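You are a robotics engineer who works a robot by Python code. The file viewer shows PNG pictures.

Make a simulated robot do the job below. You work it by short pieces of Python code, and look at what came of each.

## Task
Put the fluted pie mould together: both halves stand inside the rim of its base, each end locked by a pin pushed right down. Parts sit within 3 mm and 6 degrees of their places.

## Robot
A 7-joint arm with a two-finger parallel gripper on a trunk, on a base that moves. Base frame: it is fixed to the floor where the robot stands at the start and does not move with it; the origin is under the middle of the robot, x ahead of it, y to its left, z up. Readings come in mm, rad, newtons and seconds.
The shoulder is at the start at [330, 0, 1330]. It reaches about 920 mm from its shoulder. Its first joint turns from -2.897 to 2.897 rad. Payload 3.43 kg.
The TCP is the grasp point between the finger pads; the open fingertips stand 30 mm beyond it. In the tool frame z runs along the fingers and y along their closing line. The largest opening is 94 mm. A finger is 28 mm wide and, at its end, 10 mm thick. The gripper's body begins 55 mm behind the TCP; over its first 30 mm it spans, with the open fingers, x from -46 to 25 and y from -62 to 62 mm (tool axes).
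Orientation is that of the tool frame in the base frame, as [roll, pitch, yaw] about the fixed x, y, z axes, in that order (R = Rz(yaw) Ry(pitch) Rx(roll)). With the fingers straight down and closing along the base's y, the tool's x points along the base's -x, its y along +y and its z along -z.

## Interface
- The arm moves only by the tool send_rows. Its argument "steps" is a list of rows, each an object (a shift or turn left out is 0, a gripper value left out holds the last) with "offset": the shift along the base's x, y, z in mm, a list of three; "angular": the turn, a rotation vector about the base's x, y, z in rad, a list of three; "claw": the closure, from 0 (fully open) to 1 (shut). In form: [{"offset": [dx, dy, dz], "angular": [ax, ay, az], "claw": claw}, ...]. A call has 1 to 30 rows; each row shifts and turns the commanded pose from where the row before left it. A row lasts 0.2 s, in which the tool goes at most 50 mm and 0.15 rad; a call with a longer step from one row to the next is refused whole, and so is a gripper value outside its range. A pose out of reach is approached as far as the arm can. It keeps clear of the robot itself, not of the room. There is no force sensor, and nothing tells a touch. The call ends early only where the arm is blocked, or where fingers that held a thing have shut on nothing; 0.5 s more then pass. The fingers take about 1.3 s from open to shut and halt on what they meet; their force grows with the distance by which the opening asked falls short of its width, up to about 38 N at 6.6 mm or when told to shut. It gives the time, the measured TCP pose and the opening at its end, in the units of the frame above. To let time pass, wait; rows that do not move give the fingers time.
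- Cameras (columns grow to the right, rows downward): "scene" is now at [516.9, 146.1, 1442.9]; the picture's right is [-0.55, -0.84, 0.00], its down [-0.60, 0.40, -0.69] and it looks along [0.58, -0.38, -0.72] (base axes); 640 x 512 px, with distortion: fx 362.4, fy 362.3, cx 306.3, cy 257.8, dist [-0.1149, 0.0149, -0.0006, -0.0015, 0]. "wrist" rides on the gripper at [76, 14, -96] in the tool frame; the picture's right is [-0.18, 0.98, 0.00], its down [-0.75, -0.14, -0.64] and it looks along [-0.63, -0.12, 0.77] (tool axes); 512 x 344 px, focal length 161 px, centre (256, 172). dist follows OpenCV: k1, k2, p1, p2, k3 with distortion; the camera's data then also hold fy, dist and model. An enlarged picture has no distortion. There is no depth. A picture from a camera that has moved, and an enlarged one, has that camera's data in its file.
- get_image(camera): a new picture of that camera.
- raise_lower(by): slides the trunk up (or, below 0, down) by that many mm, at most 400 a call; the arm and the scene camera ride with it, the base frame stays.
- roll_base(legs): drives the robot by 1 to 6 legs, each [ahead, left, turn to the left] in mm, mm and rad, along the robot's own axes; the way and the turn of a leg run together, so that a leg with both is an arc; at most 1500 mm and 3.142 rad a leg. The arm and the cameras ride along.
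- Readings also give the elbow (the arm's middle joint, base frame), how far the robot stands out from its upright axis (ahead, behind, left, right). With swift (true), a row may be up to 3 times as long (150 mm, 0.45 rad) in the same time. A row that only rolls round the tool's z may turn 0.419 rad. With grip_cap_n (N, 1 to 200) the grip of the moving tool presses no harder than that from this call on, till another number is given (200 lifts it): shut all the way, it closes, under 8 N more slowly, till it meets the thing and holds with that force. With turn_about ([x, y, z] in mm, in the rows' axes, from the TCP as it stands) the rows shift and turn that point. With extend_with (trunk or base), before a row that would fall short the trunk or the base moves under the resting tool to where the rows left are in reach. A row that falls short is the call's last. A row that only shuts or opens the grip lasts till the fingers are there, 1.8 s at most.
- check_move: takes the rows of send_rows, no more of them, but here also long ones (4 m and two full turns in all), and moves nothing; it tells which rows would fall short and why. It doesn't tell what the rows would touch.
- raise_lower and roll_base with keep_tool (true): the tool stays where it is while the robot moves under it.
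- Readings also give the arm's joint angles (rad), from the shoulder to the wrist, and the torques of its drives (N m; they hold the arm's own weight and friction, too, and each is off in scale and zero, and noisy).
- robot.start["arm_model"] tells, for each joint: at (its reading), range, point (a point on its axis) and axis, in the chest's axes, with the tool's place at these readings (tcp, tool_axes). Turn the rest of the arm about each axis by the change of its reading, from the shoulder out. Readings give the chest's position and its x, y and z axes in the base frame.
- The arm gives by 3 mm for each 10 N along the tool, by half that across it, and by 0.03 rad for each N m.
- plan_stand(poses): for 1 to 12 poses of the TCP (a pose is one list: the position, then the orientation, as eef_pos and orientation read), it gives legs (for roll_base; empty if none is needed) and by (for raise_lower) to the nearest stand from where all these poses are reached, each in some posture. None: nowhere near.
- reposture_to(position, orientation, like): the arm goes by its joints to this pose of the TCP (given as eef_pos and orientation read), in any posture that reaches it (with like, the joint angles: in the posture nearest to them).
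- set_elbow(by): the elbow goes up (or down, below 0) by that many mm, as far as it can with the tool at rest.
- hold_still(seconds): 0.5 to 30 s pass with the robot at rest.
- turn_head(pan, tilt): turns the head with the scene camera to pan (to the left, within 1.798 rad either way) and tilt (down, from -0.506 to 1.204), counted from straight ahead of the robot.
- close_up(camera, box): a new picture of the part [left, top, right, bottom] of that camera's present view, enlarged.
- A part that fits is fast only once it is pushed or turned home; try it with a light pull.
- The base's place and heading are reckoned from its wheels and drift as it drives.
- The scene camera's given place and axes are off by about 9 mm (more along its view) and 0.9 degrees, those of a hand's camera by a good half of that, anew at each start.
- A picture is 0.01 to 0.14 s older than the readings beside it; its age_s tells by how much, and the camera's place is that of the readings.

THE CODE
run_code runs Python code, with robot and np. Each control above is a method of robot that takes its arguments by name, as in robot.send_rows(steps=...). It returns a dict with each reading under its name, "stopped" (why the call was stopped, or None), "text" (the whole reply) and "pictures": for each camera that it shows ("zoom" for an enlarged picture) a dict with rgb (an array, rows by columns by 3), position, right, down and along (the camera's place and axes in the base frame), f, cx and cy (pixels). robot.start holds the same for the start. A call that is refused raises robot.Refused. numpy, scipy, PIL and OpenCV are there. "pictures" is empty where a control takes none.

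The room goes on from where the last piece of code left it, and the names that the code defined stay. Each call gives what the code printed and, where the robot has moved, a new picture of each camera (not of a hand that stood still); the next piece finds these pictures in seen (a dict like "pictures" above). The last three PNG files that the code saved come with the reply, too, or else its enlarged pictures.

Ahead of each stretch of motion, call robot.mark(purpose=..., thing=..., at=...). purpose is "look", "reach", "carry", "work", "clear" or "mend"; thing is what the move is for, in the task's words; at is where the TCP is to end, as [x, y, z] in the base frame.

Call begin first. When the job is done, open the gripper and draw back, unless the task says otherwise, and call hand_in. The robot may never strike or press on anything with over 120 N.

Request:
begin()

```text
The code runs in /workdir/runs/start0.
clock: 0.0
eef_pos: [680.1, -396.0, 1132.9]
orientation: [3.141, -0.002, 3.141]
gripper_width: 94.1
joint angles: [0.148, 1.234, 1.107, 1.482, -1.161, -1.972, -1.464]
joint torques: [-0.05, 20.79, -8.49, 2.99, -0.93, -0.07, -0.08]
elbow: [676.8, -83.7, 1223.7]
trunk travel left (down, up): [-525.0, 85.0]
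robot x, y, heading: [-0.6, 1.6, 0.0]
stands out: [789.0, 450.0, 290.0, 458.0]
chest position: [330.8, 0.4, 1330.2]
chest axes: [[1.0, 0.0, -0.0002], [0.0, 1.0, 0.0], [0.0002, 0.0, 1.0]]
head pan, tilt: [-0.579, 0.806]
at 0 s; pictures: scene, wrist
```

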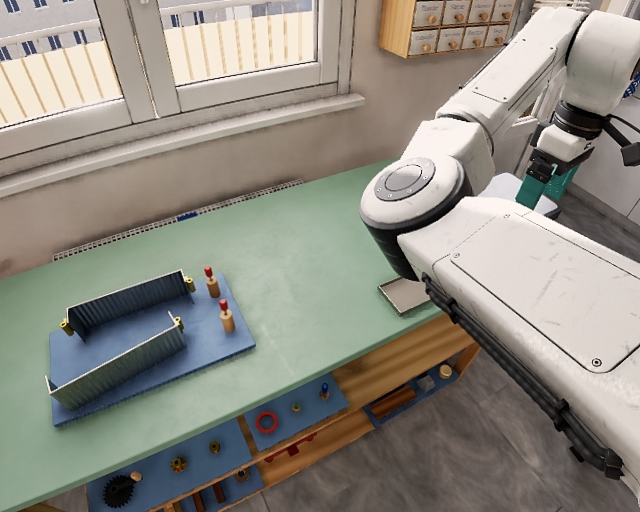

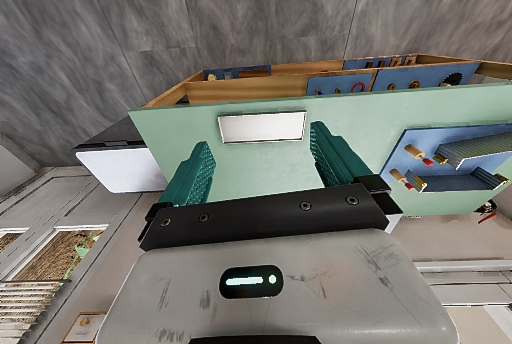

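```python
from PIL import Image
import pickle
print(robot.start.keys())
print(robot.start['arm_model'])
for k,v in robot.start['pictures'].items():
    print(k,{a:b for a,b in v.items() if a!='rgb'})
r=robot.close_up(camera='scene',box=[30,240,270,432])
z0=r['pictures']['zoom']; print({a:b for a,b in z0.items() if a!='rgb'}, z0['rgb'].shape)
r=robot.close_up(camera='scene',box=[150,255,257,341])
z1=r['pictures']['zoom']
r=robot.close_up(camera='wrist',box=[200,85,330,172])
z2=r['pictures']['zoom']; print({a:b for a,b in z2.items() if a!='rgb'}, z2['rgb'].shape)
```

```text
dict_keys(['stopped', 'text', 'clock', 'eef_pos', 'orientation', 'gripper_width', 'joint angles', 'joint torques', 'elbow', 'trunk travel left (down, up)', 'robot x, y, heading', 'stands out', 'chest position', 'chest axes', 'head pan, tilt', 'pictures', 'arm_model'])
{'at': [0.14748, 1.2336, 1.10724, 1.48231, -1.16117, -1.97257, -1.4652], 'range': [[-2.86234, 2.86234], [-1.15192, 2.16421], [-2.56563, 2.56563], [0.03491, 2.56563], [-2.86234, 2.86234], [-2.00713, 2.00713], [-3.00197, 3.00197]], 'point': [[-0.3, 0.1, 100.3], [-0.3, 0.1, 0.3], [103.6, -15.4, -36.5], [346.6, -85.4, -106.5], [391.7, -183.9, -79.1], [349.1, -395.5, 8.4], [349.1, -395.5, -61.6]], 'axis': [[0.0002, 0.0, -1.0], [-0.147, -0.9891, 0.0], [0.9335, -0.1387, -0.3306], [-0.3582, -0.3988, -0.8442], [0.0971, -0.9152, 0.3912], [-0.9944, -0.1055, 0.0], [0.0, 0.0, -1.0]], 'slides': [False, False, False, False, False, False, False], 'tcp': [349.1, -395.5, -196.6], 'tool_axes': [[-1.0, -0.0001, 0.0], [-0.0001, 1.0, 0.0], [0.0, 0.0, -1.0]]}
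scene {'position': array([ 516.9,  146.1, 1442.9]), 'right': array([-5.482e-01, -8.363e-01,  1.000e-04]), 'down': array([-0.6036,  0.3956, -0.6922]), 'along': array([ 0.5789, -0.3795, -0.7217]), 'f': 362.4, 'cx': 306.3, 'cy': 257.8, 'fy': 362.3, 'dist': array([-0.1149,  0.0149, -0.0006, -0.0015,  0.    ]), 'model': 'radial', 'age_s': 0.047}
wrist {'position': array([ 603.1, -381. , 1229. ]), 'right': array([ 0.1844,  0.9828, -0.0021]), 'down': array([ 0.7549, -0.1402,  0.6408]), 'along': array([ 0.6294, -0.1197, -0.7678]), 'f': 161.1, 'cx': 256.0, 'cy': 172.0, 'age_s': 0.052}
{'position': array([ 516.9,  146.1, 1442.9]), 'right': array([-5.482e-01, -8.363e-01,  1.000e-04]), 'down': array([-0.6036,  0.3956, -0.6922]), 'along': array([ 0.5789, -0.3795, -0.7217]), 'f': 861.2, 'cx': 726.2, 'cy': 48.5, 'age_s': 0.047} (512, 640, 3)
{'position': array([ 603.1, -381. , 1229. ]), 'right': array([ 0.1844,  0.9828, -0.0021]), 'down': array([ 0.7549, -0.1402,  0.6408]), 'along': array([ 0.6294, -0.1197, -0.7678]), 'f': 634.6, 'cx': 220.6, 'cy': 343.3, 'age_s': 0.052} (344, 512, 3)
at 0 s; pictures: 002_zoom.png, 003_zoom.png, 004_zoom.png
```

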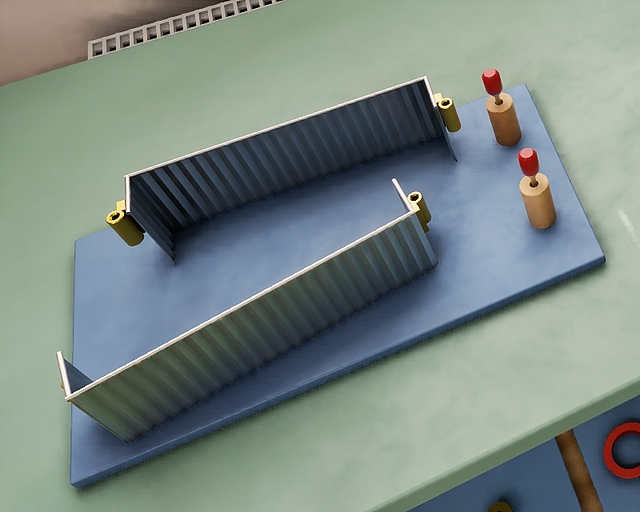

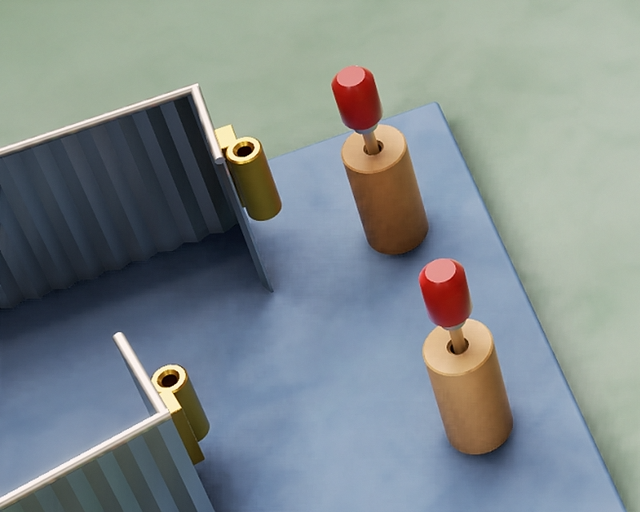

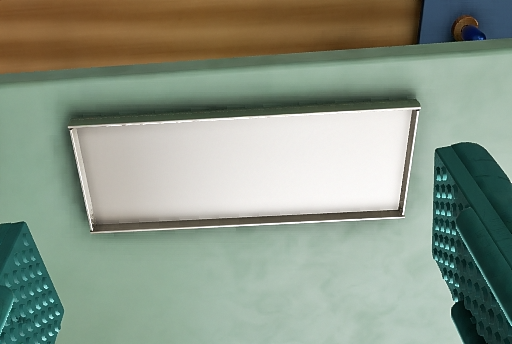

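```python
import cv2
from scipy.spatial.transform import Rotation as Rot
np.set_printoptions(precision=2,suppress=True,linewidth=160)
def zoom(cam,box):
    return robot.close_up(camera=cam,box=[int(b) for b in box])['pictures']['zoom']
def ray(p,u,v):
    if 'dist' in p:
        K=np.array([[p['f'],0,p['cx']],[0,p['fy'],p['cy']],[0,0,1]])
        x,y=cv2.undistortPointsIter(np.array([[[u,v]]],float),K,np.array(p['dist']),None,None,(3,100,1e-9))[0,0]
    else:
        x,y=(u-p['cx'])/p['f'],(v-p['cy'])/p['f']
    d=p['along']+x*p['right']+y*p['down']
    return np.array(p['position'],float),d/np.linalg.norm(d)
def proj(p,P):
    P=np.atleast_2d(P)-p['position']
    x=P@p['right']/(P@p['along']);y=P@p['down']/(P@p['along'])
    if 'dist' in p:
        k1,k2,p1,p2,k3=p['dist'];r2=x*x+y*y;k=1+k1*r2+k2*r2*r2+k3*r2**3
        x,y=x*k+2*p1*x*y+p2*(r2+2*x*x),y*k+p1*(r2+2*y*y)+2*p2*x*y
    return np.stack([p['cx']+p['f']*x,p['cy']+p.get('fy',p['f'])*y],1)
def onz(p,u,v,z):
    o,d=ray(p,u,v);return o+d*(z-o[2])/d[2]
def tri(*obs):
    A=np.zeros((3,3));b=np.zeros(3);rs=[ray(*o) for o in obs]
    for o,d in rs:
        M=np.eye(3)-np.outer(d,d);A+=M;b+=M@o
    X=np.linalg.solve(A,b)
    return X,np.array([np.linalg.norm(np.cross(X-o,d)) for o,d in rs])
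def save(p,name,s=1):
    im=p['rgb'] if isinstance(p,dict) else p
    if s!=1: im=cv2.resize(im,None,fx=s,fy=s,interpolation=cv2.INTER_CUBIC)
    Image.fromarray(im).save(name)
S0=robot.start['pictures']['scene'];W0=robot.start['pictures']['wrist']
z3=zoom('wrist',[375,115,511,207])
z4=zoom('scene',[355,255,462,341])
z5=zoom('scene',[25,300,185,428])
save(z3,'a.png',2);save(z4,'b.png',1.5);save(z5,'c.png',1.5)
```

```text
at 0 s; pictures: a.png, b.png, c.png
```

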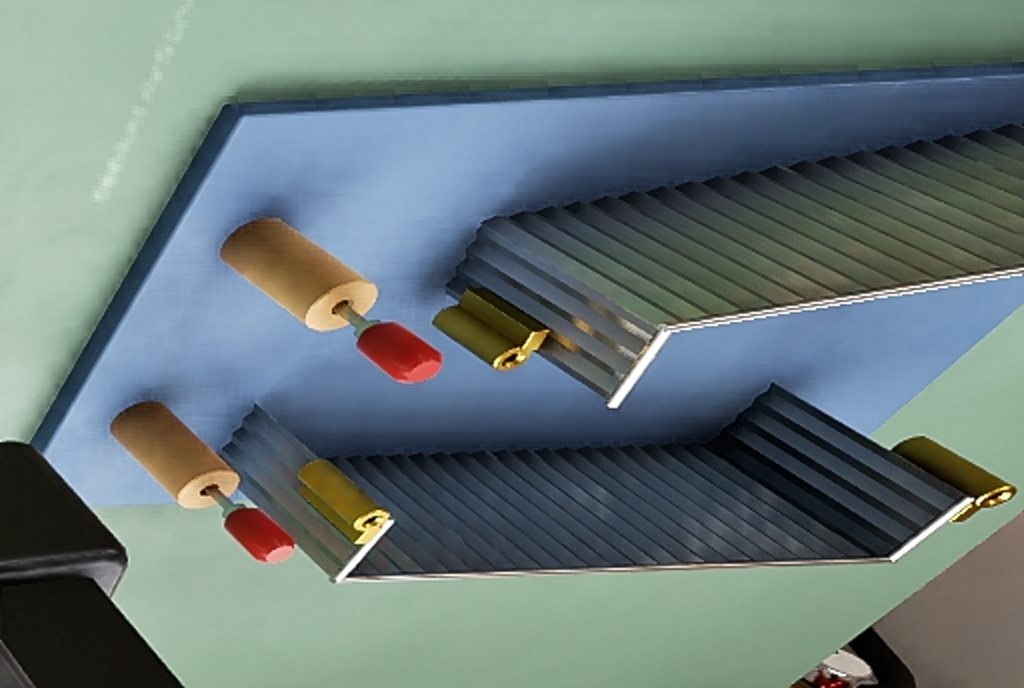

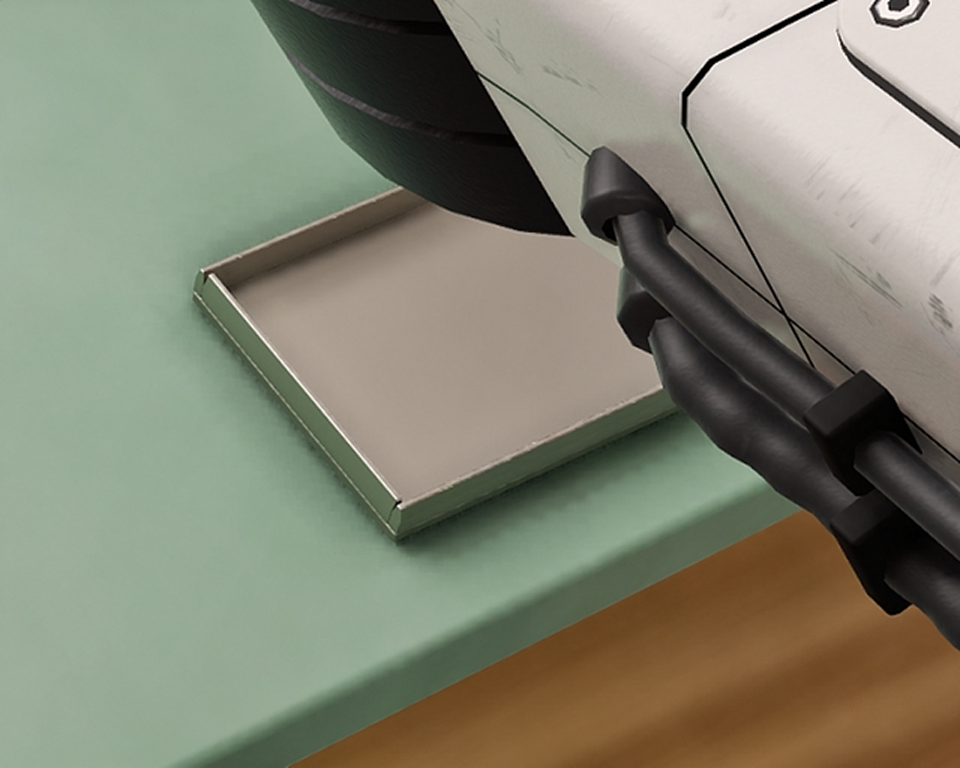

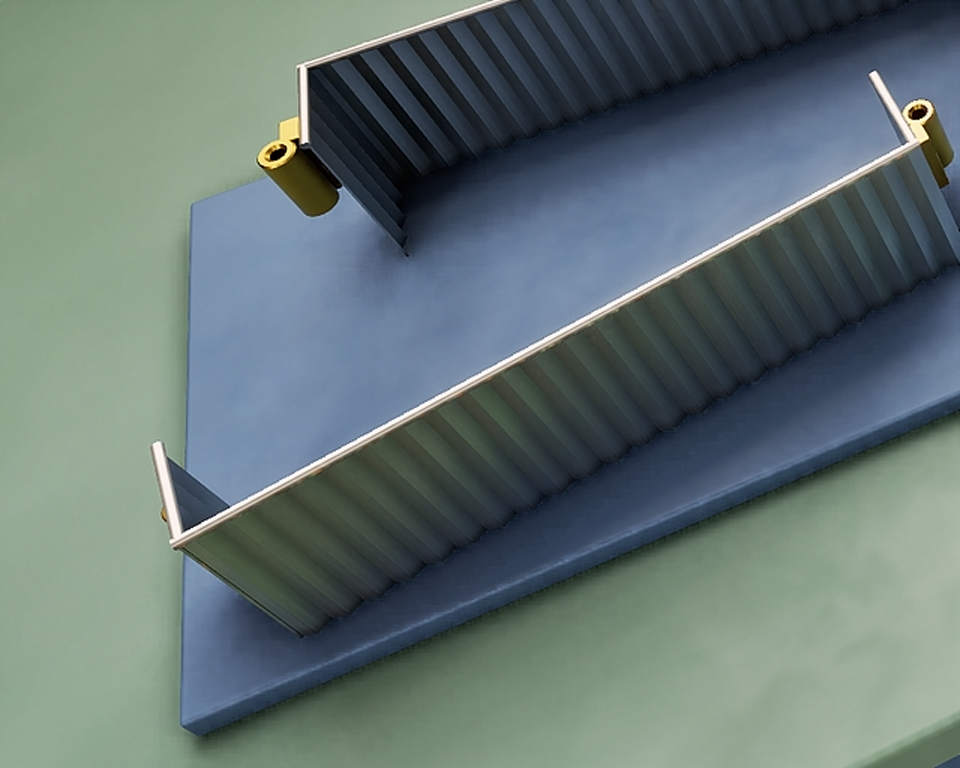

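```python
pts={
'pinNear top':((z1,442,270),(z3,423/2,371/2)),
'pinFar top':((z1,351,77),(z3,281/2,553/2)),
'holderNear top':((z1,457,346),(z3,341/2,307/2)),
'holderFar top':((z1,373,147),(z3,209/2,490/2)),
'near R corner top':((z1,165,413),(z3,665/2,330/2)),
'near R tip top':((z1,118,336),(z3,613/2,404/2)),
'near R knuckle top':((z1,169,378),(z3,511/2,358/2)),
'far R corner top':((z1,195,89),(z3,339/2,579/2)),
'far R tip top':((z1,219,160),(z3,390/2,523/2)),
'far R tip bot':((z1,272,291),(z3,256/2,404/2)),
'far R knuckle top':((z1,244,150),(z3,372/2,520/2)),
'far L corner top':((z5,303/1.5,68/1.5),(z3,893/2,558/2)),
'far L tip top':((z5,305/1.5,143/1.5),(z3,969/2,501/2)),
'far L tip bot':((z5,408/1.5,255/1.5),(z3,772/2,383/2)),
'far L knuckle top':((z5,277/1.5,154/1.5),(z3,995/2,494/2)),
'board near R top':((z0,605,258),(z3,243/2,113/2)),
'tray near L':((z4,401/1.5,507/1.5),(z2,420,107)),
'tray far L':((z4,203/1.5,270/1.5),(z2,404,217)),
}
for k,o in pts.items(): print(k,*tri(*o))
```

```text
pinNear top [962.91  48.28 870.88] [2.58 2.58]
pinFar top [1062.96   39.86  869.47] [3.54 3.54]
holderNear top [962.79  50.29 828.65] [2.22 2.22]
holderFar top [1064.74   38.96  827.55] [3.34 3.34]
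near R corner top [971.98 145.97 855.61] [1.71 1.71]
near R tip top [1010.08  149.06  855.31] [2.29 2.29]
near R knuckle top [1010.91  139.97  821.56] [2.44 2.44]
far R corner top [1103.11   88.63  855.64] [3.22 3.22]
far R tip top [1066.05   93.06  855.86] [2.04 2.04]
far R tip bot [1064.23   92.02  776.46] [2.52 2.52]
far R knuckle top [1063.11   84.07  856.91] [3.17 3.17]
far L corner top [1139.36  333.63  849.89] [2.28 2.28]
far L tip top [1102.62  338.    850.06] [1.21 1.21]
far L tip bot [1100.56  336.79  769.48] [1.23 1.23]
far L knuckle top [1101.94  347.5   849.74] [2.25 2.25]
board near R top [895.94  22.64 778.37] [0.99 0.99]
tray near L [ 781.86 -276.24  792.92] [2.64 2.64]
tray far L [ 868.03 -286.65  790.26] [3.61 3.61]
at 0 s; pictures: none, as the robot has not moved
```

```python
def zat(cam,base,P,w=None):
    u,v=proj(base,P)[0]
    if cam=='scene': W,H=640,512; w=w or 107
    else: W,H=512,344; w=w or 86
    h=w*H/W
    l=min(max(0,u-w/2),W-w);t=min(max(0,v-h/2),H-h)
    return zoom(cam,[round(l),round(t),round(l+w),round(t+h)])
z6=zat('scene',S0,[1110,340,820]); z7=zat('scene',S0,[970,390,810])
z8=zat('wrist',W0,[825,-300,785]); z9=zat('wrist',W0,[795,-520,785])
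for n,(u,v) in dict(nl=(420,107),fl=(404,217),nr=(69,127),fr=(91,232)).items(): print(n,onz(z2,u,v,790))
print('near L corner',onz(z5,177/1.5,543/1.5,851),'tip',onz(z5,157/1.5,446/1.5,851))
for u,v in [(20,503),(240,406),(440,310)]: print('edge',onz(S0,u,v,772))
for u,v in [(128,111),(300,98),(500,86)]: print('edge w',onz(W0,u,v,775))
def Rdown(yaw): # yaw: turn about base z from start orientation
    return Rot.from_euler('z',yaw).as_matrix()@np.diag([-1.,1,-1])
def rpy(R): return list(Rot.from_matrix(R).as_euler('xyz'))
for s in (1,-1):
    poses=[[962,270,835]+rpy(Rdown(s*np.pi/2+0.08)),[1121,211,835]+rpy(Rdown(s*np.pi/2-0.15)),[1121,211,950]+rpy(Rdown(s*np.pi/2-0.15)),[770,-405,835]+rpy(Rdown(s*np.pi/2-0.12)),[795,-545,860]+rpy(Rdown(0)),[1063,40,860]+rpy(Rdown(0))]
    print(robot.plan_stand(poses=[[float(a) for a in p] for p in poses])['text'])
save(z7,'a.png',1.5);save(z8,'b.png',2);save(z9,'c.png',2)
```

```text
nl [ 780.19 -275.81  790.  ]
fl [ 863.99 -286.81  790.  ]
nr [ 749.2  -517.59  790.  ]
fr [ 832.31 -528.62  790.  ]
near L corner [960.75 393.99 851.  ] tip [1000.56  396.14  851.  ]
edge [838.56 512.21 772.  ]
edge [801.04 108.08 772.  ]
edge [ 748.02 -372.28  772.  ]
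edge w [ 691.78 -762.41  775.  ]
edge w [ 745.36 -289.95  775.  ]
edge w [809.37 207.86 775.  ]
legs: [[300.0, 0.0, 0.0]]
by: -200.0
legs: [[300.0, 0.0, 0.0]]
by: -200.0
at 0 s; pictures: scene, wrist, a.png, b.png, c.png
```

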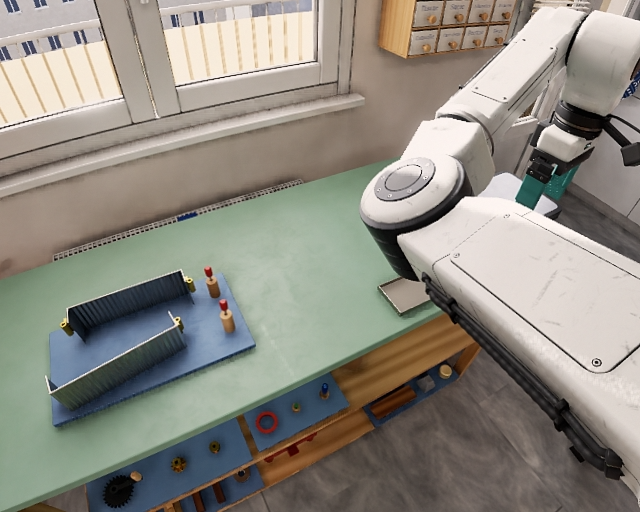

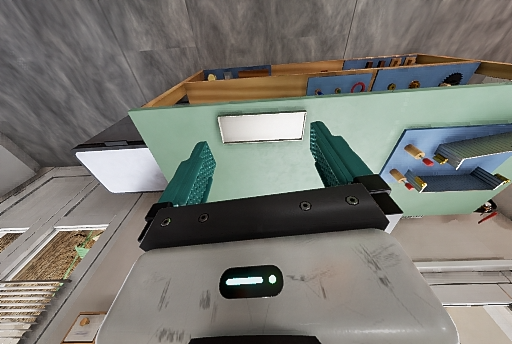

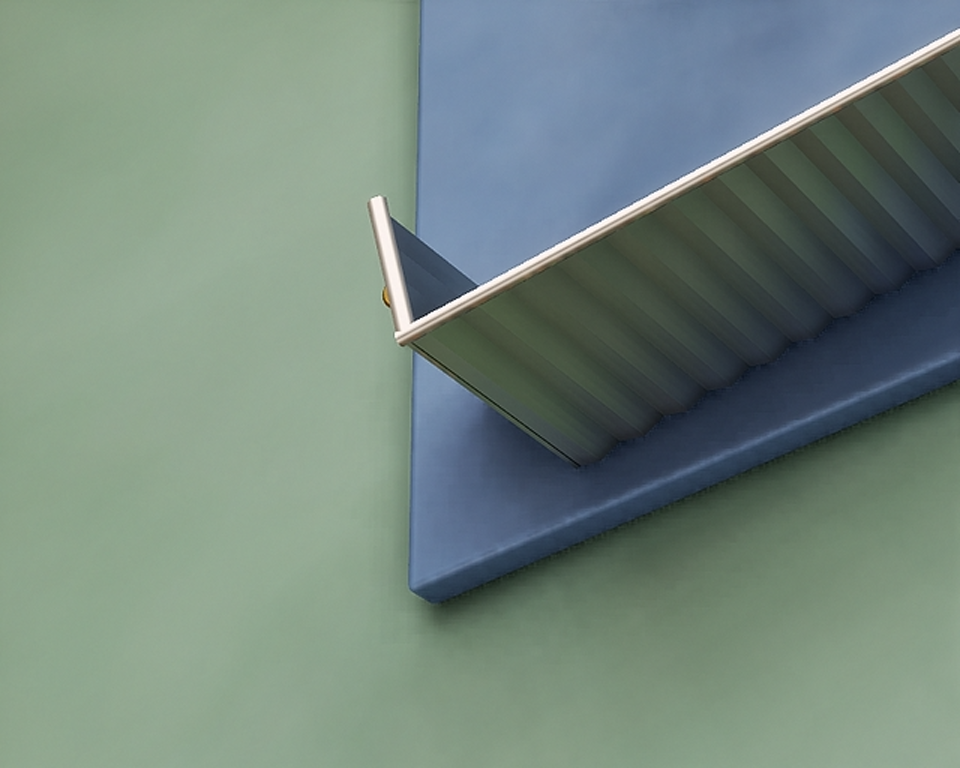

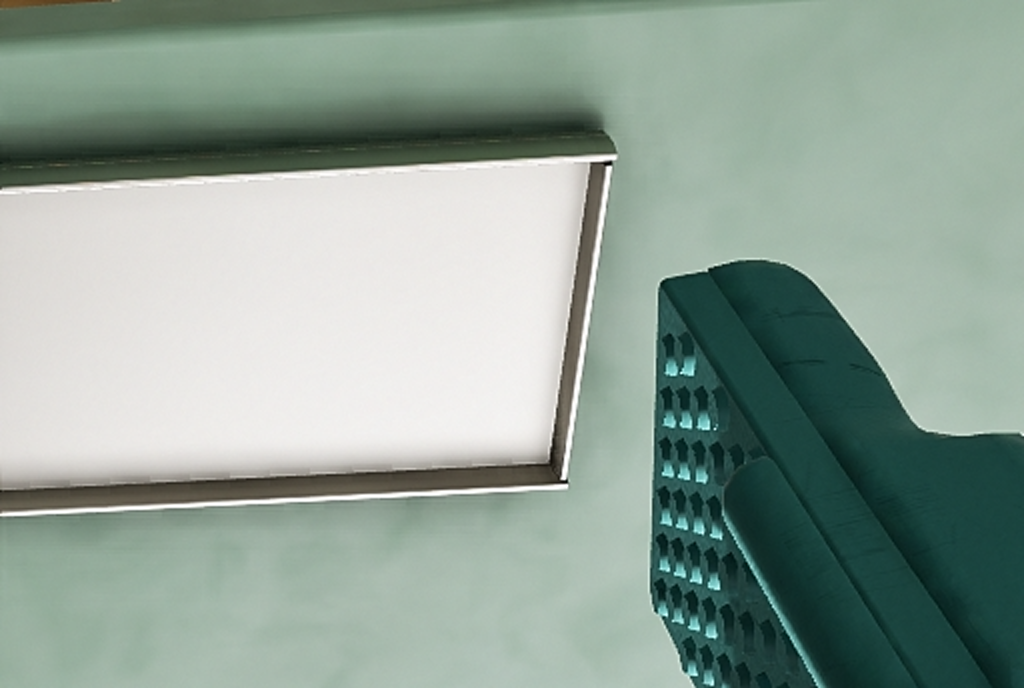

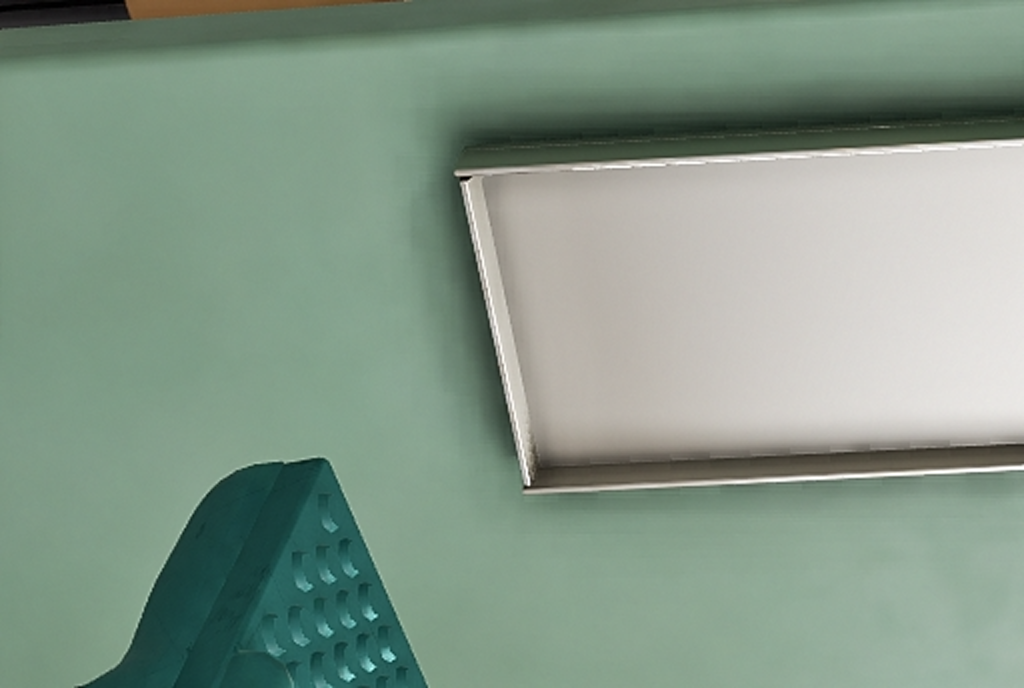

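```python
from scipy.optimize import least_squares
AM=robot.start['arm_model']
q0=np.array(AM['at']);PT=np.array(AM['point']);AX=np.array(AM['axis']);AX/=np.linalg.norm(AX,axis=1)[:,None];RG=np.array(AM['range'])
def fk(q):
    R=np.eye(3);t=np.zeros(3);pts=[]
    for i in range(7):
        pts.append(R@PT[i]+t)
        Ri=Rot.from_rotvec(AX[i]*(q[i]-q0[i])).as_matrix()
        t=t+R@(PT[i]-Ri@PT[i]);R=R@Ri
    return R@np.array(AM['tcp'])+t,R@np.array(AM['tool_axes']).T,np.array(pts)
print(fk(np.zeros(7)))
def ik(P,R,qi,w=1.0):
    def f(q):
        p,r,_=fk(q);return np.r_[p-P,300*Rot.from_matrix(r@R.T).as_rotvec(),w*(q-qi)]
    s=least_squares(f,np.clip(qi,RG[:,0]+.021,RG[:,1]-.021),bounds=(RG[:,0]+.02,RG[:,1]-.02))
    return s.x,np.linalg.norm(s.fun[:6])
for ch in ([580,0,1200],[600,0,1250],[560,0,1150]):
  for s in (1,-1):
    print('chest',ch,'s',s)
    q=q0.copy()
    for n,P,y in [('near',[962,270,835],s*np.pi/2+0.05),('tray',[770,-405,835],s*np.pi/2-0.12),('far',[1121,211,835],s*np.pi/2-0.15),('farup',[1121,211,950],s*np.pi/2-0.15),('pin',[1063,40,860],0),('R end',[795,-545,860],0),('R end up',[795,-545,950],0),('L end',[825,-270,860],0)]:
        q,e=ik(np.array(P)-ch,Rdown(y),q);print(' ',n,q,round(e,1),fk(q)[2][3]+ch)
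r=robot.check_move(steps=[{'offset':[50,500,-50],'angular':[0,0,1.57]}]);print(r)
r=robot.check_move(steps=[{'offset':[50,500,-50],'angular':[0,0,-1.57]}]);print(r)
```

```text
(array([  -0.13,  -64.57, -904.7 ]), array([[-1.,  0.,  0.],
       [ 0.,  1.,  0.],
       [-0.,  0., -1.]]), array([[  -0.3 ,    0.1 ,  100.3 ],
       [  -0.3 ,    0.1 ,    0.3 ],
       [  -0.27,    0.04, -111.01],
       [  37.29,    0.07, -370.7 ],
       [  -0.23,    0.08, -475.95],
       [  -0.18,  -64.58, -699.7 ],
       [  -0.16,  -64.58, -769.7 ]]))
chest [580, 0, 1200] s 1
  near [-1.49  0.86  1.25  1.66 -0.85 -1.87 -1.55] 0.0 [638.56 284.95 966.97]
  tray [ 0.24  0.68  1.09  1.75 -0.67 -1.99 -2.98] 11.3 [810.19 -91.53 921.85]
  far [-0.94  0.96  0.99  1.17 -0.78 -1.76 -1.38] 0.0 [ 791.55  236.8  1005.  ]
  farup [-0.93  1.1   0.92  1.26 -0.88 -1.96 -1.45] 0.0 [ 808.18  255.83 1053.85]
  pin [-0.93  1.    1.31  1.6  -0.99 -1.81 -0.53] 0.0 [ 799.06  231.77 1007.26]
  R end [ 0.6   1.08  1.14  1.15 -0.94 -1.72 -1.59] 0.0 [ 836.51 -217.1  1039.29]
  R end up [ 0.61  1.19  1.08  1.21 -1.02 -1.86 -1.64] 0.0 [ 849.96 -227.08 1080.28]
  L end [-0.27  0.97  1.53  2.02 -1.03 -1.85 -1.66] 0.0 [886.15  47.4  993.16]
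chest [580, 0, 1200] s -1
  near [-1.49  1.27  1.7   1.61 -1.26 -1.46  1.36] 0.0 [ 644.59  349.23 1086.52]
  tray [ 0.19  1.04  1.49  1.71 -1.05 -1.71 -0.15] 0.0 [ 887.69  -96.65 1013.65]
  far [-1.    1.2   1.45  1.12 -1.19 -1.52  1.62] 0.0 [ 797.95  273.8  1071.81]
  farup [-1.02  1.35  1.36  1.22 -1.29 -1.68  1.56] 0.0 [ 801.58  290.96 1128.04]
  pin [-0.9   0.89  1.17  1.62 -0.87 -1.91 -0.45] 0.0 [792.42 211.8  978.98]
  R end [ 0.63  1.01  1.01  1.17 -0.82 -1.78 -1.55] 0.0 [ 824.32 -217.13 1021.33]
  R end up [ 0.64  1.13  0.95  1.23 -0.9  -1.93 -1.6 ] 0.0 [ 838.18 -229.82 1061.11]
  L end [-0.28  0.85  1.44  2.04 -0.94 -1.97 -1.57] 0.0 [860.41  41.92 958.41]
chest [600, 0, 1250] s 1
  near [-1.59  0.88  1.44  1.64 -0.88 -1.71 -1.57] 0.0 [ 631.58  288.88 1016.56]
  tray [ 0.25  0.58  1.13  1.73 -0.56 -1.95 -2.98] 0.0 [802.02 -85.71 949.04]
  far [-0.99  0.87  1.03  1.19 -0.72 -1.7  -1.36] 0.0 [ 789.23  230.07 1026.15]
  farup [-0.99  1.    0.96  1.33 -0.82 -1.92 -1.44] 0.0 [ 803.39  253.74 1068.02]
  pin [-0.99  0.92  1.39  1.62 -0.92 -1.74 -0.51] 0.0 [ 794.    230.93 1031.18]
  R end [ 0.63  1.01  1.16  1.12 -0.89 -1.64 -1.6 ] 0.0 [ 840.69 -216.43 1065.67]
  R end up [ 0.62  1.11  1.11  1.22 -0.97 -1.8  -1.66] 0.0 [ 858.16 -224.05 1101.95]
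  L end [-0.29  0.97  1.69  2.   -0.98 -1.72 -1.7 ] 0.0 [ 901.99   51.14 1038.  ]
chest [600, 0, 1250] s -1
  near [-1.51  1.28  1.85  1.6  -1.26 -1.31  1.36] 0.0 [ 655.73  350.15 1134.66]
  tray [ 0.2   0.97  1.56  1.67 -0.97 -1.63 -0.16] 0.0 [ 892.35  -97.02 1040.58]
  far [-1.05  1.16  1.54  1.13 -1.18 -1.43  1.61] 0.0 [ 802.6   275.42 1101.71]
  farup [-1.08  1.3   1.46  1.28 -1.28 -1.6   1.54] 0.0 [ 802.44  298.68 1156.51]
  pin [-0.98  0.81  1.26  1.64 -0.8  -1.84 -0.43] 0.0 [ 783.95  209.   1002.38]
  R end [ 0.65  0.95  1.04  1.14 -0.78 -1.7  -1.56] 0.0 [ 828.67 -214.81 1049.2 ]
  R end up [ 0.65  1.05  0.99  1.24 -0.86 -1.86 -1.62] 0.0 [ 845.9  -224.92 1083.55]
  L end [-0.32  0.87  1.63  2.01 -0.9  -1.81 -1.63] 0.0 [ 879.67   52.41 1009.59]
chest [560, 0, 1150] s 1
  near [-1.38  0.89  1.1   1.65 -0.86 -1.98 -1.56] 0.0 [649.05 288.18 931.05]
  tray [ 0.23  0.81  1.09  1.73 -0.81 -1.99 -2.98] 26.5 [824.78 -95.37 906.02]
  far [-0.9   1.08  1.01  1.11 -0.87 -1.79 -1.41] 0.0 [794.13 243.73 993.01]
  farup [-0.88  1.23  0.93  1.16 -0.96 -1.96 -1.46] 0.0 [ 810.4  256.8 1048.8]
  pin [-0.87  1.1   1.26  1.56 -1.08 -1.84 -0.54] 0.0 [804.34 233.61 993.21]
  R end [ 0.58  1.17  1.14  1.15 -1.03 -1.76 -1.59] 0.0 [ 832.61 -218.87 1021.37]
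  R end up [ 0.59  1.3   1.08  1.17 -1.1  -1.89 -1.62] 0.0 [ 841.51 -229.45 1066.96]
  L end [-0.24  1.03  1.4   2.02 -1.12 -1.93 -1.65] 0.0 [879.87  39.99 963.33]
chest [560, 0, 1150] s -1
  near [-1.45  1.27  1.55  1.6  -1.27 -1.61  1.37] 0.0 [ 640.65  346.93 1039.84]
  tray [ 0.18  1.1   1.42  1.72 -1.12 -1.78 -0.13] 0.0 [881.12 -97.67 988.47]
  far [-0.95  1.26  1.37  1.08 -1.2  -1.6   1.63] 0.0 [ 795.54  268.91 1044.61]
  farup [-0.95  1.41  1.28  1.13 -1.3  -1.76  1.6 ] 0.0 [ 802.02  279.59 1103.15]
  pin [-0.83  0.98  1.09  1.57 -0.93 -1.97 -0.47] 0.0 [799.91 211.78 959.13]
  R end [ 0.62  1.09  0.98  1.17 -0.87 -1.85 -1.53] 0.0 [ 818.43 -220.9   997.75]
  R end up [ 0.63  1.22  0.91  1.19 -0.95 -1.98 -1.57] 0.0 [ 828.53 -234.89 1042.77]
  L end [-0.23  0.97  1.36  2.02 -1.08 -1.99 -1.62] 0.0 [870.92  36.19 948.07]
{'stopped': None, 'text': 'every row is in reach', 'every row is in reach': '', 'pictures': {}}
{'stopped': None, 'text': 'every row is in reach', 'every row is in reach': '', 'pictures': {}}
at 0 s; pictures: scene, wrist
```

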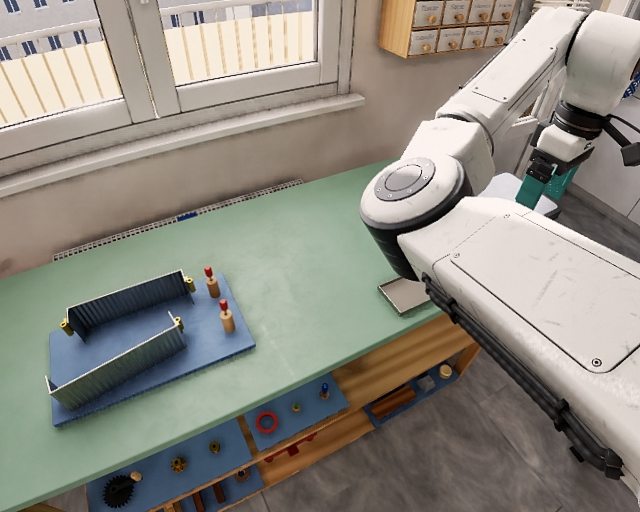

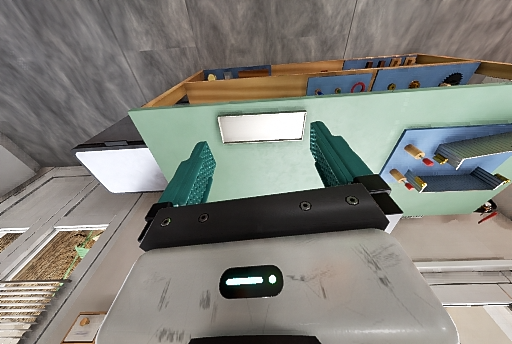

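```python
LOG=[('start',robot.start)]
robot.mark(purpose='look',thing='pie mould parts and the floor before the table',at=[680,-396,1133])
r=robot.turn_head(pan=-0.579,tilt=1.2);print(r['text']);LOG.append(('head',r))
```

```text
clock: 1.3
eef_pos: [680.1, -396.0, 1132.9]
orientation: [3.141, -0.002, 3.141]
gripper_width: 94.1
joint angles: [0.148, 1.234, 1.107, 1.482, -1.161, -1.972, -1.464]
joint torques: [0.4, 20.75, -8.58, 3.29, -0.99, -0.18, -0.04]
elbow: [676.8, -83.7, 1223.7]
trunk travel left (down, up): [-525.0, 85.0]
robot x, y, heading: [-0.6, 1.6, 0.0]
stands out: [789.0, 450.0, 290.0, 458.0]
chest position: [330.8, 0.4, 1330.2]
chest axes: [[1.0, 0.0, -0.0002], [0.0, 1.0, 0.0], [0.0002, 0.0, 1.0]]
head pan, tilt: [-0.579, 1.201]
at 1 s; pictures: scene, wrist
```

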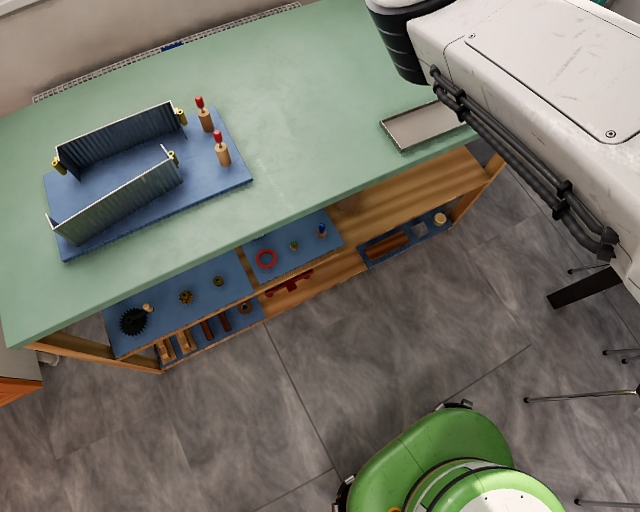

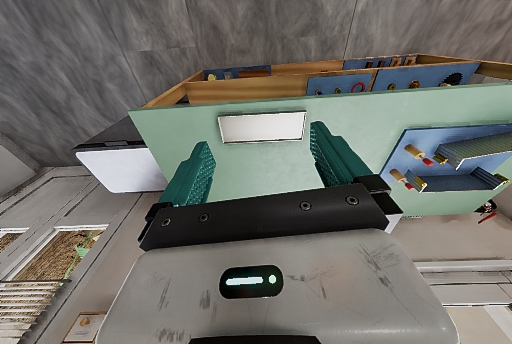

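```python
S1=seen['scene'];print({a:b for a,b in S1.items() if a!='rgb'})
for n,u,v,z in [('base front',395,437,250),('base front0',395,437,0),('wheel',460,401,100),('shelf foot',162,373,0),('shelf foot2',452,228,0),('tripod',527,400,0),('tripod2',605,352,0),('t3',578,502,0),('t4',570,271,0),('black',550,300,0),('black',550,300,700),('black',550,300,1100)]: print(n,onz(S1,u,v,z))
A1={k:zat('scene',S1,P) for k,P in dict(R=[1030,85,830],FL=[1110,340,820],NL=[970,390,810],TL=[825,-340,780]).items()}
save(zoom('scene',[480,230,640,358]),'a.png');save(A1['TL'],'b.png',1.5)
```

```text
{'position': array([ 492.8,  161.8, 1413. ]), 'right': array([-0.55, -0.84,  0.  ]), 'down': array([-0.78,  0.51, -0.36]), 'along': array([ 0.3 , -0.2 , -0.93]), 'f': 362.4, 'cx': 306.3, 'cy': 257.8, 'fy': 362.3, 'dist': array([-0.11,  0.01, -0.  , -0.  ,  0.  ]), 'model': 'radial', 'age_s': 0.035}
base front [244.92   7.31 250.  ]
base front0 [191.63 -25.9    0.  ]
wheel [ 174.   -272.73  100.  ]
shelf foot [857.64 581.57   0.  ]
shelf foot2 [ 715.98 -754.11    0.  ]
tripod [  -7.52 -528.11    0.  ]
tripod2 [ -83.94 -948.74    0.  ]
t3 [-413.87 -449.72    0.  ]
t4 [  259.07 -1078.89     0.  ]
black [ 223.05 -898.04    0.  ]
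black [ 356.68 -372.99  700.  ]
black [ 433.05  -72.97 1100.  ]
at 1 s; pictures: a.png, b.png
```

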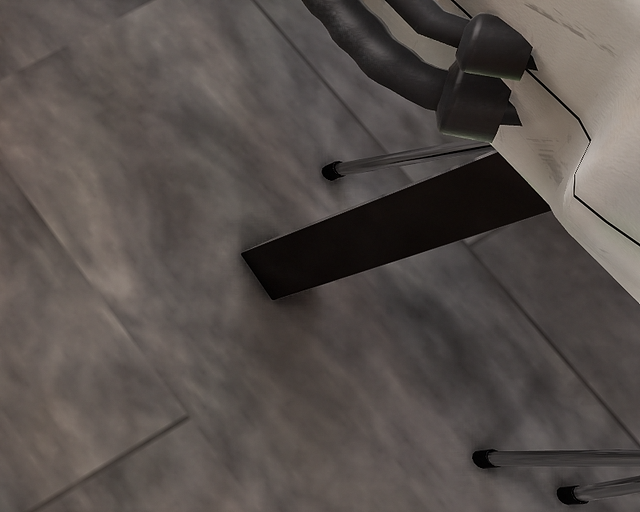

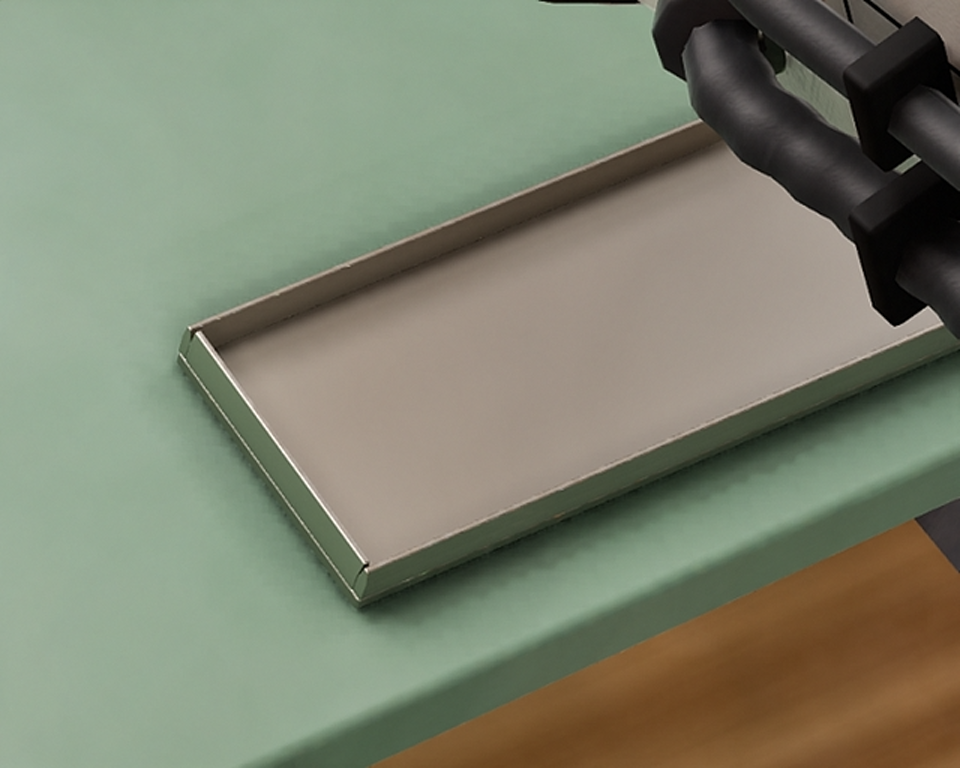

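```python
def marg(q): return np.min(np.r_[q-RG[:,0],RG[:,1]-q])
def ik2(P,R,qi,w=1.0,wl=3):
    mid=RG.mean(1);hr=(RG[:,1]-RG[:,0])/2
    def f(q):
        p,r,_=fk(q);return np.r_[p-P,300*Rot.from_matrix(r@R.T).as_rotvec(),w*(q-qi),wl*((q-mid)/hr)**3]
    s=least_squares(f,np.clip(qi,RG[:,0]+.021,RG[:,1]-.021),bounds=(RG[:,0]+.02,RG[:,1]-.02))
    return s.x,np.linalg.norm(s.fun[:6])
for ch in ([610,-60,1330],):
 for qi in ([0.3,1.0,-1.3,1.3,1.0,-1.5,0.0],[0.3,1.0,-1.3,1.3,-2.1,1.5,0.0]):
  for s in (1,-1):
    print('chest',ch,'s',s)
    q=np.array(qi)
    for n,P,y in [('nearup',[962,270,960],s*np.pi/2+0.05),('near',[962,270,845],s*np.pi/2+0.05),('mid',[900,-60,960],s*np.pi/2),('trayup',[770,-405,900],s*np.pi/2-0.12),('tray',[770,-405,835],s*np.pi/2-0.12),('far',[1121,211,835],s*np.pi/2-0.15),('farup',[1121,211,950],s*np.pi/2-0.15),('pin',[1063,40,880],0),('R end',[795,-545,880],0),('R end up',[795,-545,960],0),('L end',[825,-270,880],0),('L end up',[825,-270,960],0)]:
        q,e=ik2(np.array(P)-ch,Rdown(y),q);print(' ',n,q,round(e,1),round(marg(q),2),fk(q)[2][3]+ch)
```

```text
chest [610, -60, 1330] s 1
  nearup [ 0.13  1.28 -1.82  1.95  1.21 -1.46  0.25] 0.0 0.55 [ 964.27  -70.34 1215.32]
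  near [ 0.11  1.06 -1.91  1.73  1.   -1.36  0.14] 0.0 0.64 [ 929.07  -60.33 1137.81]
  mid [ 1.16  1.36 -2.17  2.55  0.95 -1.44 -0.07] 0.2 0.02 [ 781.68 -375.32 1230.44]
  trayup [ 2.11  1.36 -2.17  2.19  1.02 -1.24 -1.21] 0.0 0.38 [ 451.1  -382.25 1230.47]
  tray [ 2.15  1.16 -2.2   2.04  0.89 -1.27 -1.32] 0.0 0.36 [ 453.52 -353.42 1161.53]
  far [ 0.11  1.03 -1.67  1.26  1.07 -1.33 -0.18] 0.0 0.67 [ 927.18  -56.49 1134.74]
  farup [ 0.19  1.27 -1.71  1.53  1.27 -1.42 -0.03] 0.0 0.59 [ 963.1   -88.92 1214.93]
  pin [ 0.7   1.1  -1.9   1.87  1.02 -1.43  1.29] 0.0 0.58 [ 879.88 -243.17 1150.14]
  R end [ 1.98  1.22 -1.91  1.67  1.17 -1.29 -0.19] 0.0 0.65 [ 506.73 -389.9  1190.57]
  R end up [ 2.    1.36 -1.84  1.81  1.29 -1.37 -0.13] 0.0 0.64 [ 491.27 -402.04 1241.19]
  L end [ 1.96  1.17 -2.29  2.35  0.78 -1.41  0.61] 0.1 0.22 [ 509.82 -378.16 1163.68]
  L end up [ 1.91  1.38 -2.16  2.52  0.98 -1.41  0.72] 0.1 0.05 [ 520.46 -410.16 1238.75]
chest [610, -60, 1330] s -1
  nearup [-1.62  1.07  1.48  1.57 -1.07 -1.65  1.62] 0.0 0.36 [ 631.12  269.26 1156.41]
  near [-1.58  1.03  1.69  1.36 -1.06 -1.36  1.66] 0.0 0.65 [ 642.85  257.23 1136.98]
  mid [-1.14  1.3   1.93  2.2  -1.14 -1.45  0.44] 0.0 0.37 [ 789.64  247.12 1218.91]
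  trayup [ 0.1   1.15  1.85  1.83 -1.09 -1.43 -0.33] 0.0 0.58 [ 939.   -127.74 1169.01]
  tray [ 0.09  1.04  1.91  1.7  -0.98 -1.35 -0.26] 0.0 0.65 [ 918.64 -123.31 1131.32]
  far [-1.03  1.08  1.57  0.84 -1.2  -1.25  1.85] 0.0 0.76 [ 811.74  200.92 1156.5 ]
  farup [-1.12  1.27  1.6   1.1  -1.31 -1.41  1.71] 0.0 0.6 [ 798.14  241.61 1217.9 ]
  pin [-1.1   1.08  1.7   1.5  -1.09 -1.42 -0.47] 0.0 0.59 [ 789.27  213.7  1151.55]
  R end [ 0.45  1.06  1.58  1.28 -1.08 -1.42 -1.76] 0.0 0.58 [ 886.27 -233.66 1150.38]
  R end up [ 0.43  1.27  1.65  1.4  -1.28 -1.44 -1.86] 0.0 0.56 [ 915.03 -241.61 1217.12]
  L end [-0.37  1.18  2.04  2.03 -1.   -1.37 -1.82] 0.0 0.52 [ 935.12   30.08 1171.99]
  L end up [-0.34  1.33  1.93  2.16 -1.17 -1.42 -1.9 ] 0.0 0.4 [ 958.35   25.68 1229.42]
chest [610, -60, 1330] s 1
  nearup [ 0.11  1.09 -1.5   1.56 -2.05  1.63  2.94] 0.1 0.07 [ 942.27  -60.34 1161.65]
  near [ 0.1   0.94 -1.58  1.37 -2.19  1.45  2.83] 0.0 0.17 [ 912.22  -51.68 1112.44]
  mid [ 1.17  1.25 -1.9   2.2  -2.02  1.51  2.67] 0.0 0.33 [ 779.7  -365.97 1201.99]
  trayup [ 2.07  1.36 -2.02  1.82 -1.91  1.2   1.55] 0.0 0.54 [ 466.85 -391.13 1235.92]
  tray [ 2.07  1.22 -2.07  1.69 -2.01  1.15  1.49] 0.0 0.5 [ 475.26 -377.04 1187.55]
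  far [ 0.05  1.11 -1.64  0.83 -1.88  1.22  2.58] 0.0 0.43 [ 942.44  -38.18 1163.4 ]
  farup [ 0.14  1.29 -1.65  1.1  -1.79  1.38  2.71] 0.0 0.29 [ 967.41  -72.68 1225.76]
  pin [ 0.31  0.28 -0.27  1.64 -2.84  1.9   2.98] 96.4 0.02 [743.51 -92.84 983.8 ]
  R end [ 1.97  0.98 -1.45  1.29 -2.17  1.51  2.44] 0.0 0.5 [ 523.4  -359.62 1125.97]
  R end up [ 1.98  1.28 -1.66  1.4  -1.85  1.44  2.59] 0.0 0.41 [ 503.35 -399.56 1219.18]
  L end [ 2.25  0.68 -1.83  2.08 -2.46  1.81  2.98] 0.1 0.02 [ 495.94 -258.82 1036.15]
  L end up [ 2.19  0.68 -1.63  2.21 -2.36  1.99  2.98] 13.9 0.02 [ 505.8  -269.98 1040.29]
chest [610, -60, 1330] s -1
  nearup [ 0.08  1.32 -1.75  1.55 -1.82  1.39 -0.11] 0.0 0.61 [ 969.34  -53.38 1232.01]
  near [ 0.04  1.16 -1.85  1.34 -1.93  1.23 -0.19] 0.0 0.71 [ 947.25  -36.22 1173.63]
  mid [ 1.07  1.44 -2.01  2.19 -1.95  1.3  -0.36] 0.0 0.37 [ 815.98 -363.64 1265.21]
  trayup [ 2.05  1.4  -2.06  1.81 -1.88  1.15 -1.57] 0.0 0.5 [ 473.15 -397.43 1249.95]
  tray [ 2.05  1.25 -2.09  1.68 -1.99  1.13 -1.63] 0.0 0.48 [ 479.04 -382.08 1195.56]
  far [ 0.04  1.14 -1.7   0.83 -1.82  1.19 -0.56] 0.0 0.79 [ 945.64  -36.89 1170.1 ]
  farup [ 0.13  1.33 -1.72  1.09 -1.72  1.33 -0.43] 0.0 0.67 [ 970.66  -71.18 1237.43]
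  pin [ 0.6   1.29 -1.94  1.48 -1.84  1.2  -2.15] 0.0 0.63 [ 921.48 -228.77 1214.88]
  R end [ 1.62  1.72 -2.55  1.57 -1.72  0.57 -2.98] 85.1 0.02 [ 613.33 -431.93 1355.07]
  R end up [ 1.62  1.91 -2.55  1.71 -1.62  0.56 -2.98] 91.3 0.02 [ 612.56 -420.72 1424.3 ]
  L end [ 1.64  1.5  -2.28  2.02 -1.99  0.98 -2.62] 0.0 0.29 [ 611.05 -429.42 1280.43]
  L end up [ 1.74  1.57 -2.09  2.16 -1.88  1.14 -2.66] 0.0 0.34 [ 577.33 -430.96 1313.07]
at 1 s; pictures: none, as the robot has not moved
```

```python
robot.mark(purpose='reach',thing='near half of the pie mould',at=[910,-426,1133])
r=robot.roll_base(legs=[[230,-30,0]]);print(r['text']);LOG.append(('roll',r))
```

```text
clock: 3.8
eef_pos: [906.2, -421.6, 1132.5]
orientation: [3.141, -0.004, -3.14]
gripper_width: 94.1
joint angles: [0.147, 1.234, 1.107, 1.484, -1.162, -1.972, -1.466]
joint torques: [0.16, 20.9, -8.72, 3.41, -0.96, -0.03, -0.11]
elbow: [903.1, -115.7, 1224.4]
trunk travel left (down, up): [-525.0, 85.0]
robot x, y, heading: [226.1, -26.8, 0.002]
stands out: [789.0, 450.0, 307.0, 457.0]
chest position: [555.3, -26.3, 1330.1]
chest axes: [[1.0, 0.0024, -0.0002], [-0.0024, 1.0, 0.0], [0.0002, 0.0, 1.0]]
head pan, tilt: [-0.579, 1.201]
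at 4 s; pictures: scene, wrist
```

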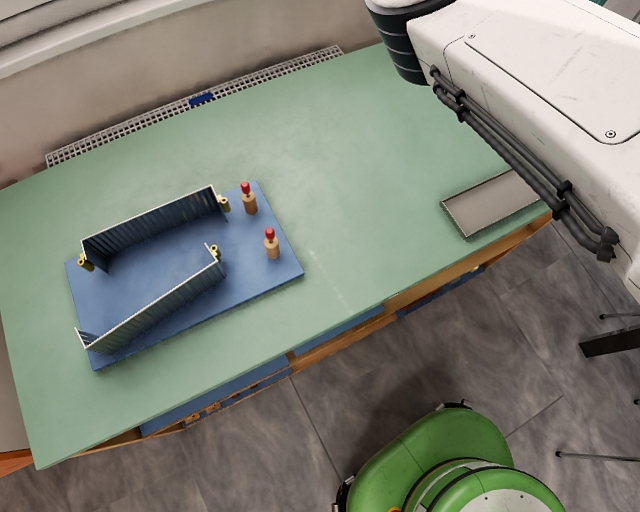

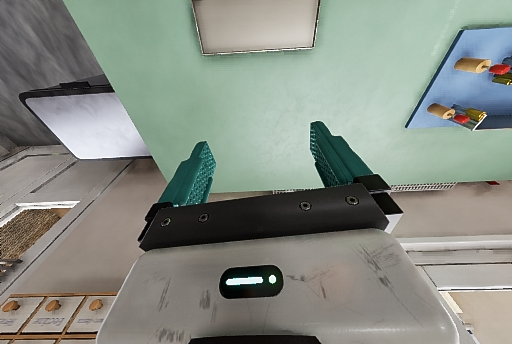

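```python
import time
def mosaic(cam,box,F=None):
    W,H=(640,512) if cam=='scene' else (512,344)
    w=107 if cam=='scene' else 86;h=int(round(w*H/W))
    l,t,r_,b=[int(round(x)) for x in box];l=min(max(l,0),W-w);t=min(max(t,0),H-h);r_=min(max(r_,l+w),W);b=min(max(b,t+h),H)
    ov=8 if cam=='scene' else 2
    nx=int(np.ceil((r_-l-w)/(w-ov)))+1;ny=int(np.ceil((b-t-h)/(h-ov)))+1
    tiles=[zoom(cam,[x,y,x+w,y+h]) for y in np.round(np.linspace(t,b-h,ny)) for x in np.round(np.linspace(l,r_-w,nx))]
    return tiles
class View:
    def __init__(s,name,cam,tiles,rd):
        s.name=name;s.cam=cam;s.tiles=tiles;s.rd={k:v for k,v in rd.items() if k!='pictures'}
        t=tiles[0];s.C=np.array(t['position'],float)
        M=np.stack([t['right'],t['down'],t['along']],1);U,_,Vt=np.linalg.svd(M);s.R=U@Vt
    def crop(s,xc,yc,F,W=320,H=320):
        out=np.zeros((H,W,3),np.uint8);best=np.full((H,W),-1e9)
        X,Y=np.meshgrid(xc+(np.arange(W)-W/2)/F,yc+(np.arange(H)-H/2)/F)
        return s.samp(X,Y)
    def samp(s,X,Y):
        out=np.zeros(X.shape+(3,),np.uint8);best=np.full(X.shape,-0.6)
        for t in s.tiles:
            u=(t['cx']+t['f']*X-0.5).astype(np.float32);v=(t['cy']+t['f']*Y-0.5).astype(np.float32)
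            h,w=t['rgb'].shape[:2];m=np.minimum(np.minimum(u,w-1-u),np.minimum(v,h-1-v));k=m>best
            if k.any():
                out[k]=cv2.remap(t['rgb'],u,v,cv2.INTER_CUBIC,borderMode=cv2.BORDER_REPLICATE)[k];best[k]=m[k]
        return out
V={}
V['s0']=View('s0','scene',[z1,z4,z6,z7],robot.start)
V['w0']=View('w0','wrist',[z3,z8,z9],robot.start)
V['s1']=View('s1','scene',list(A1.values()),LOG[1][1])
t0=time.time()
V['s2']=View('s2','scene',mosaic('scene',[55,170,312,378])+mosaic('scene',[432,160,545,245]),r)
V['w2']=View('w2','wrist',mosaic('wrist',[180,0,335,60])+mosaic('wrist',[398,18,512,138]),r)
print(time.time()-t0,len(V['s2'].tiles),len(V['w2'].tiles))
for t in V['w2'].tiles[:3]: print(t['f'],t['cx'],t['cy'],t['position'])
save(V['s2'].crop(-0.37,0.05,1600,1280,1000),'a.png')
```

```text
14.80045461654663 11 10
955.6 451.7 1020.1 [ 828.3 -408.  1229.4]
955.6 42.5 1020.1 [ 828.3 -408.  1229.4]
955.6 451.7 1008.3 [ 828.3 -408.  1229.4]
at 4 s; pictures: a.png
```

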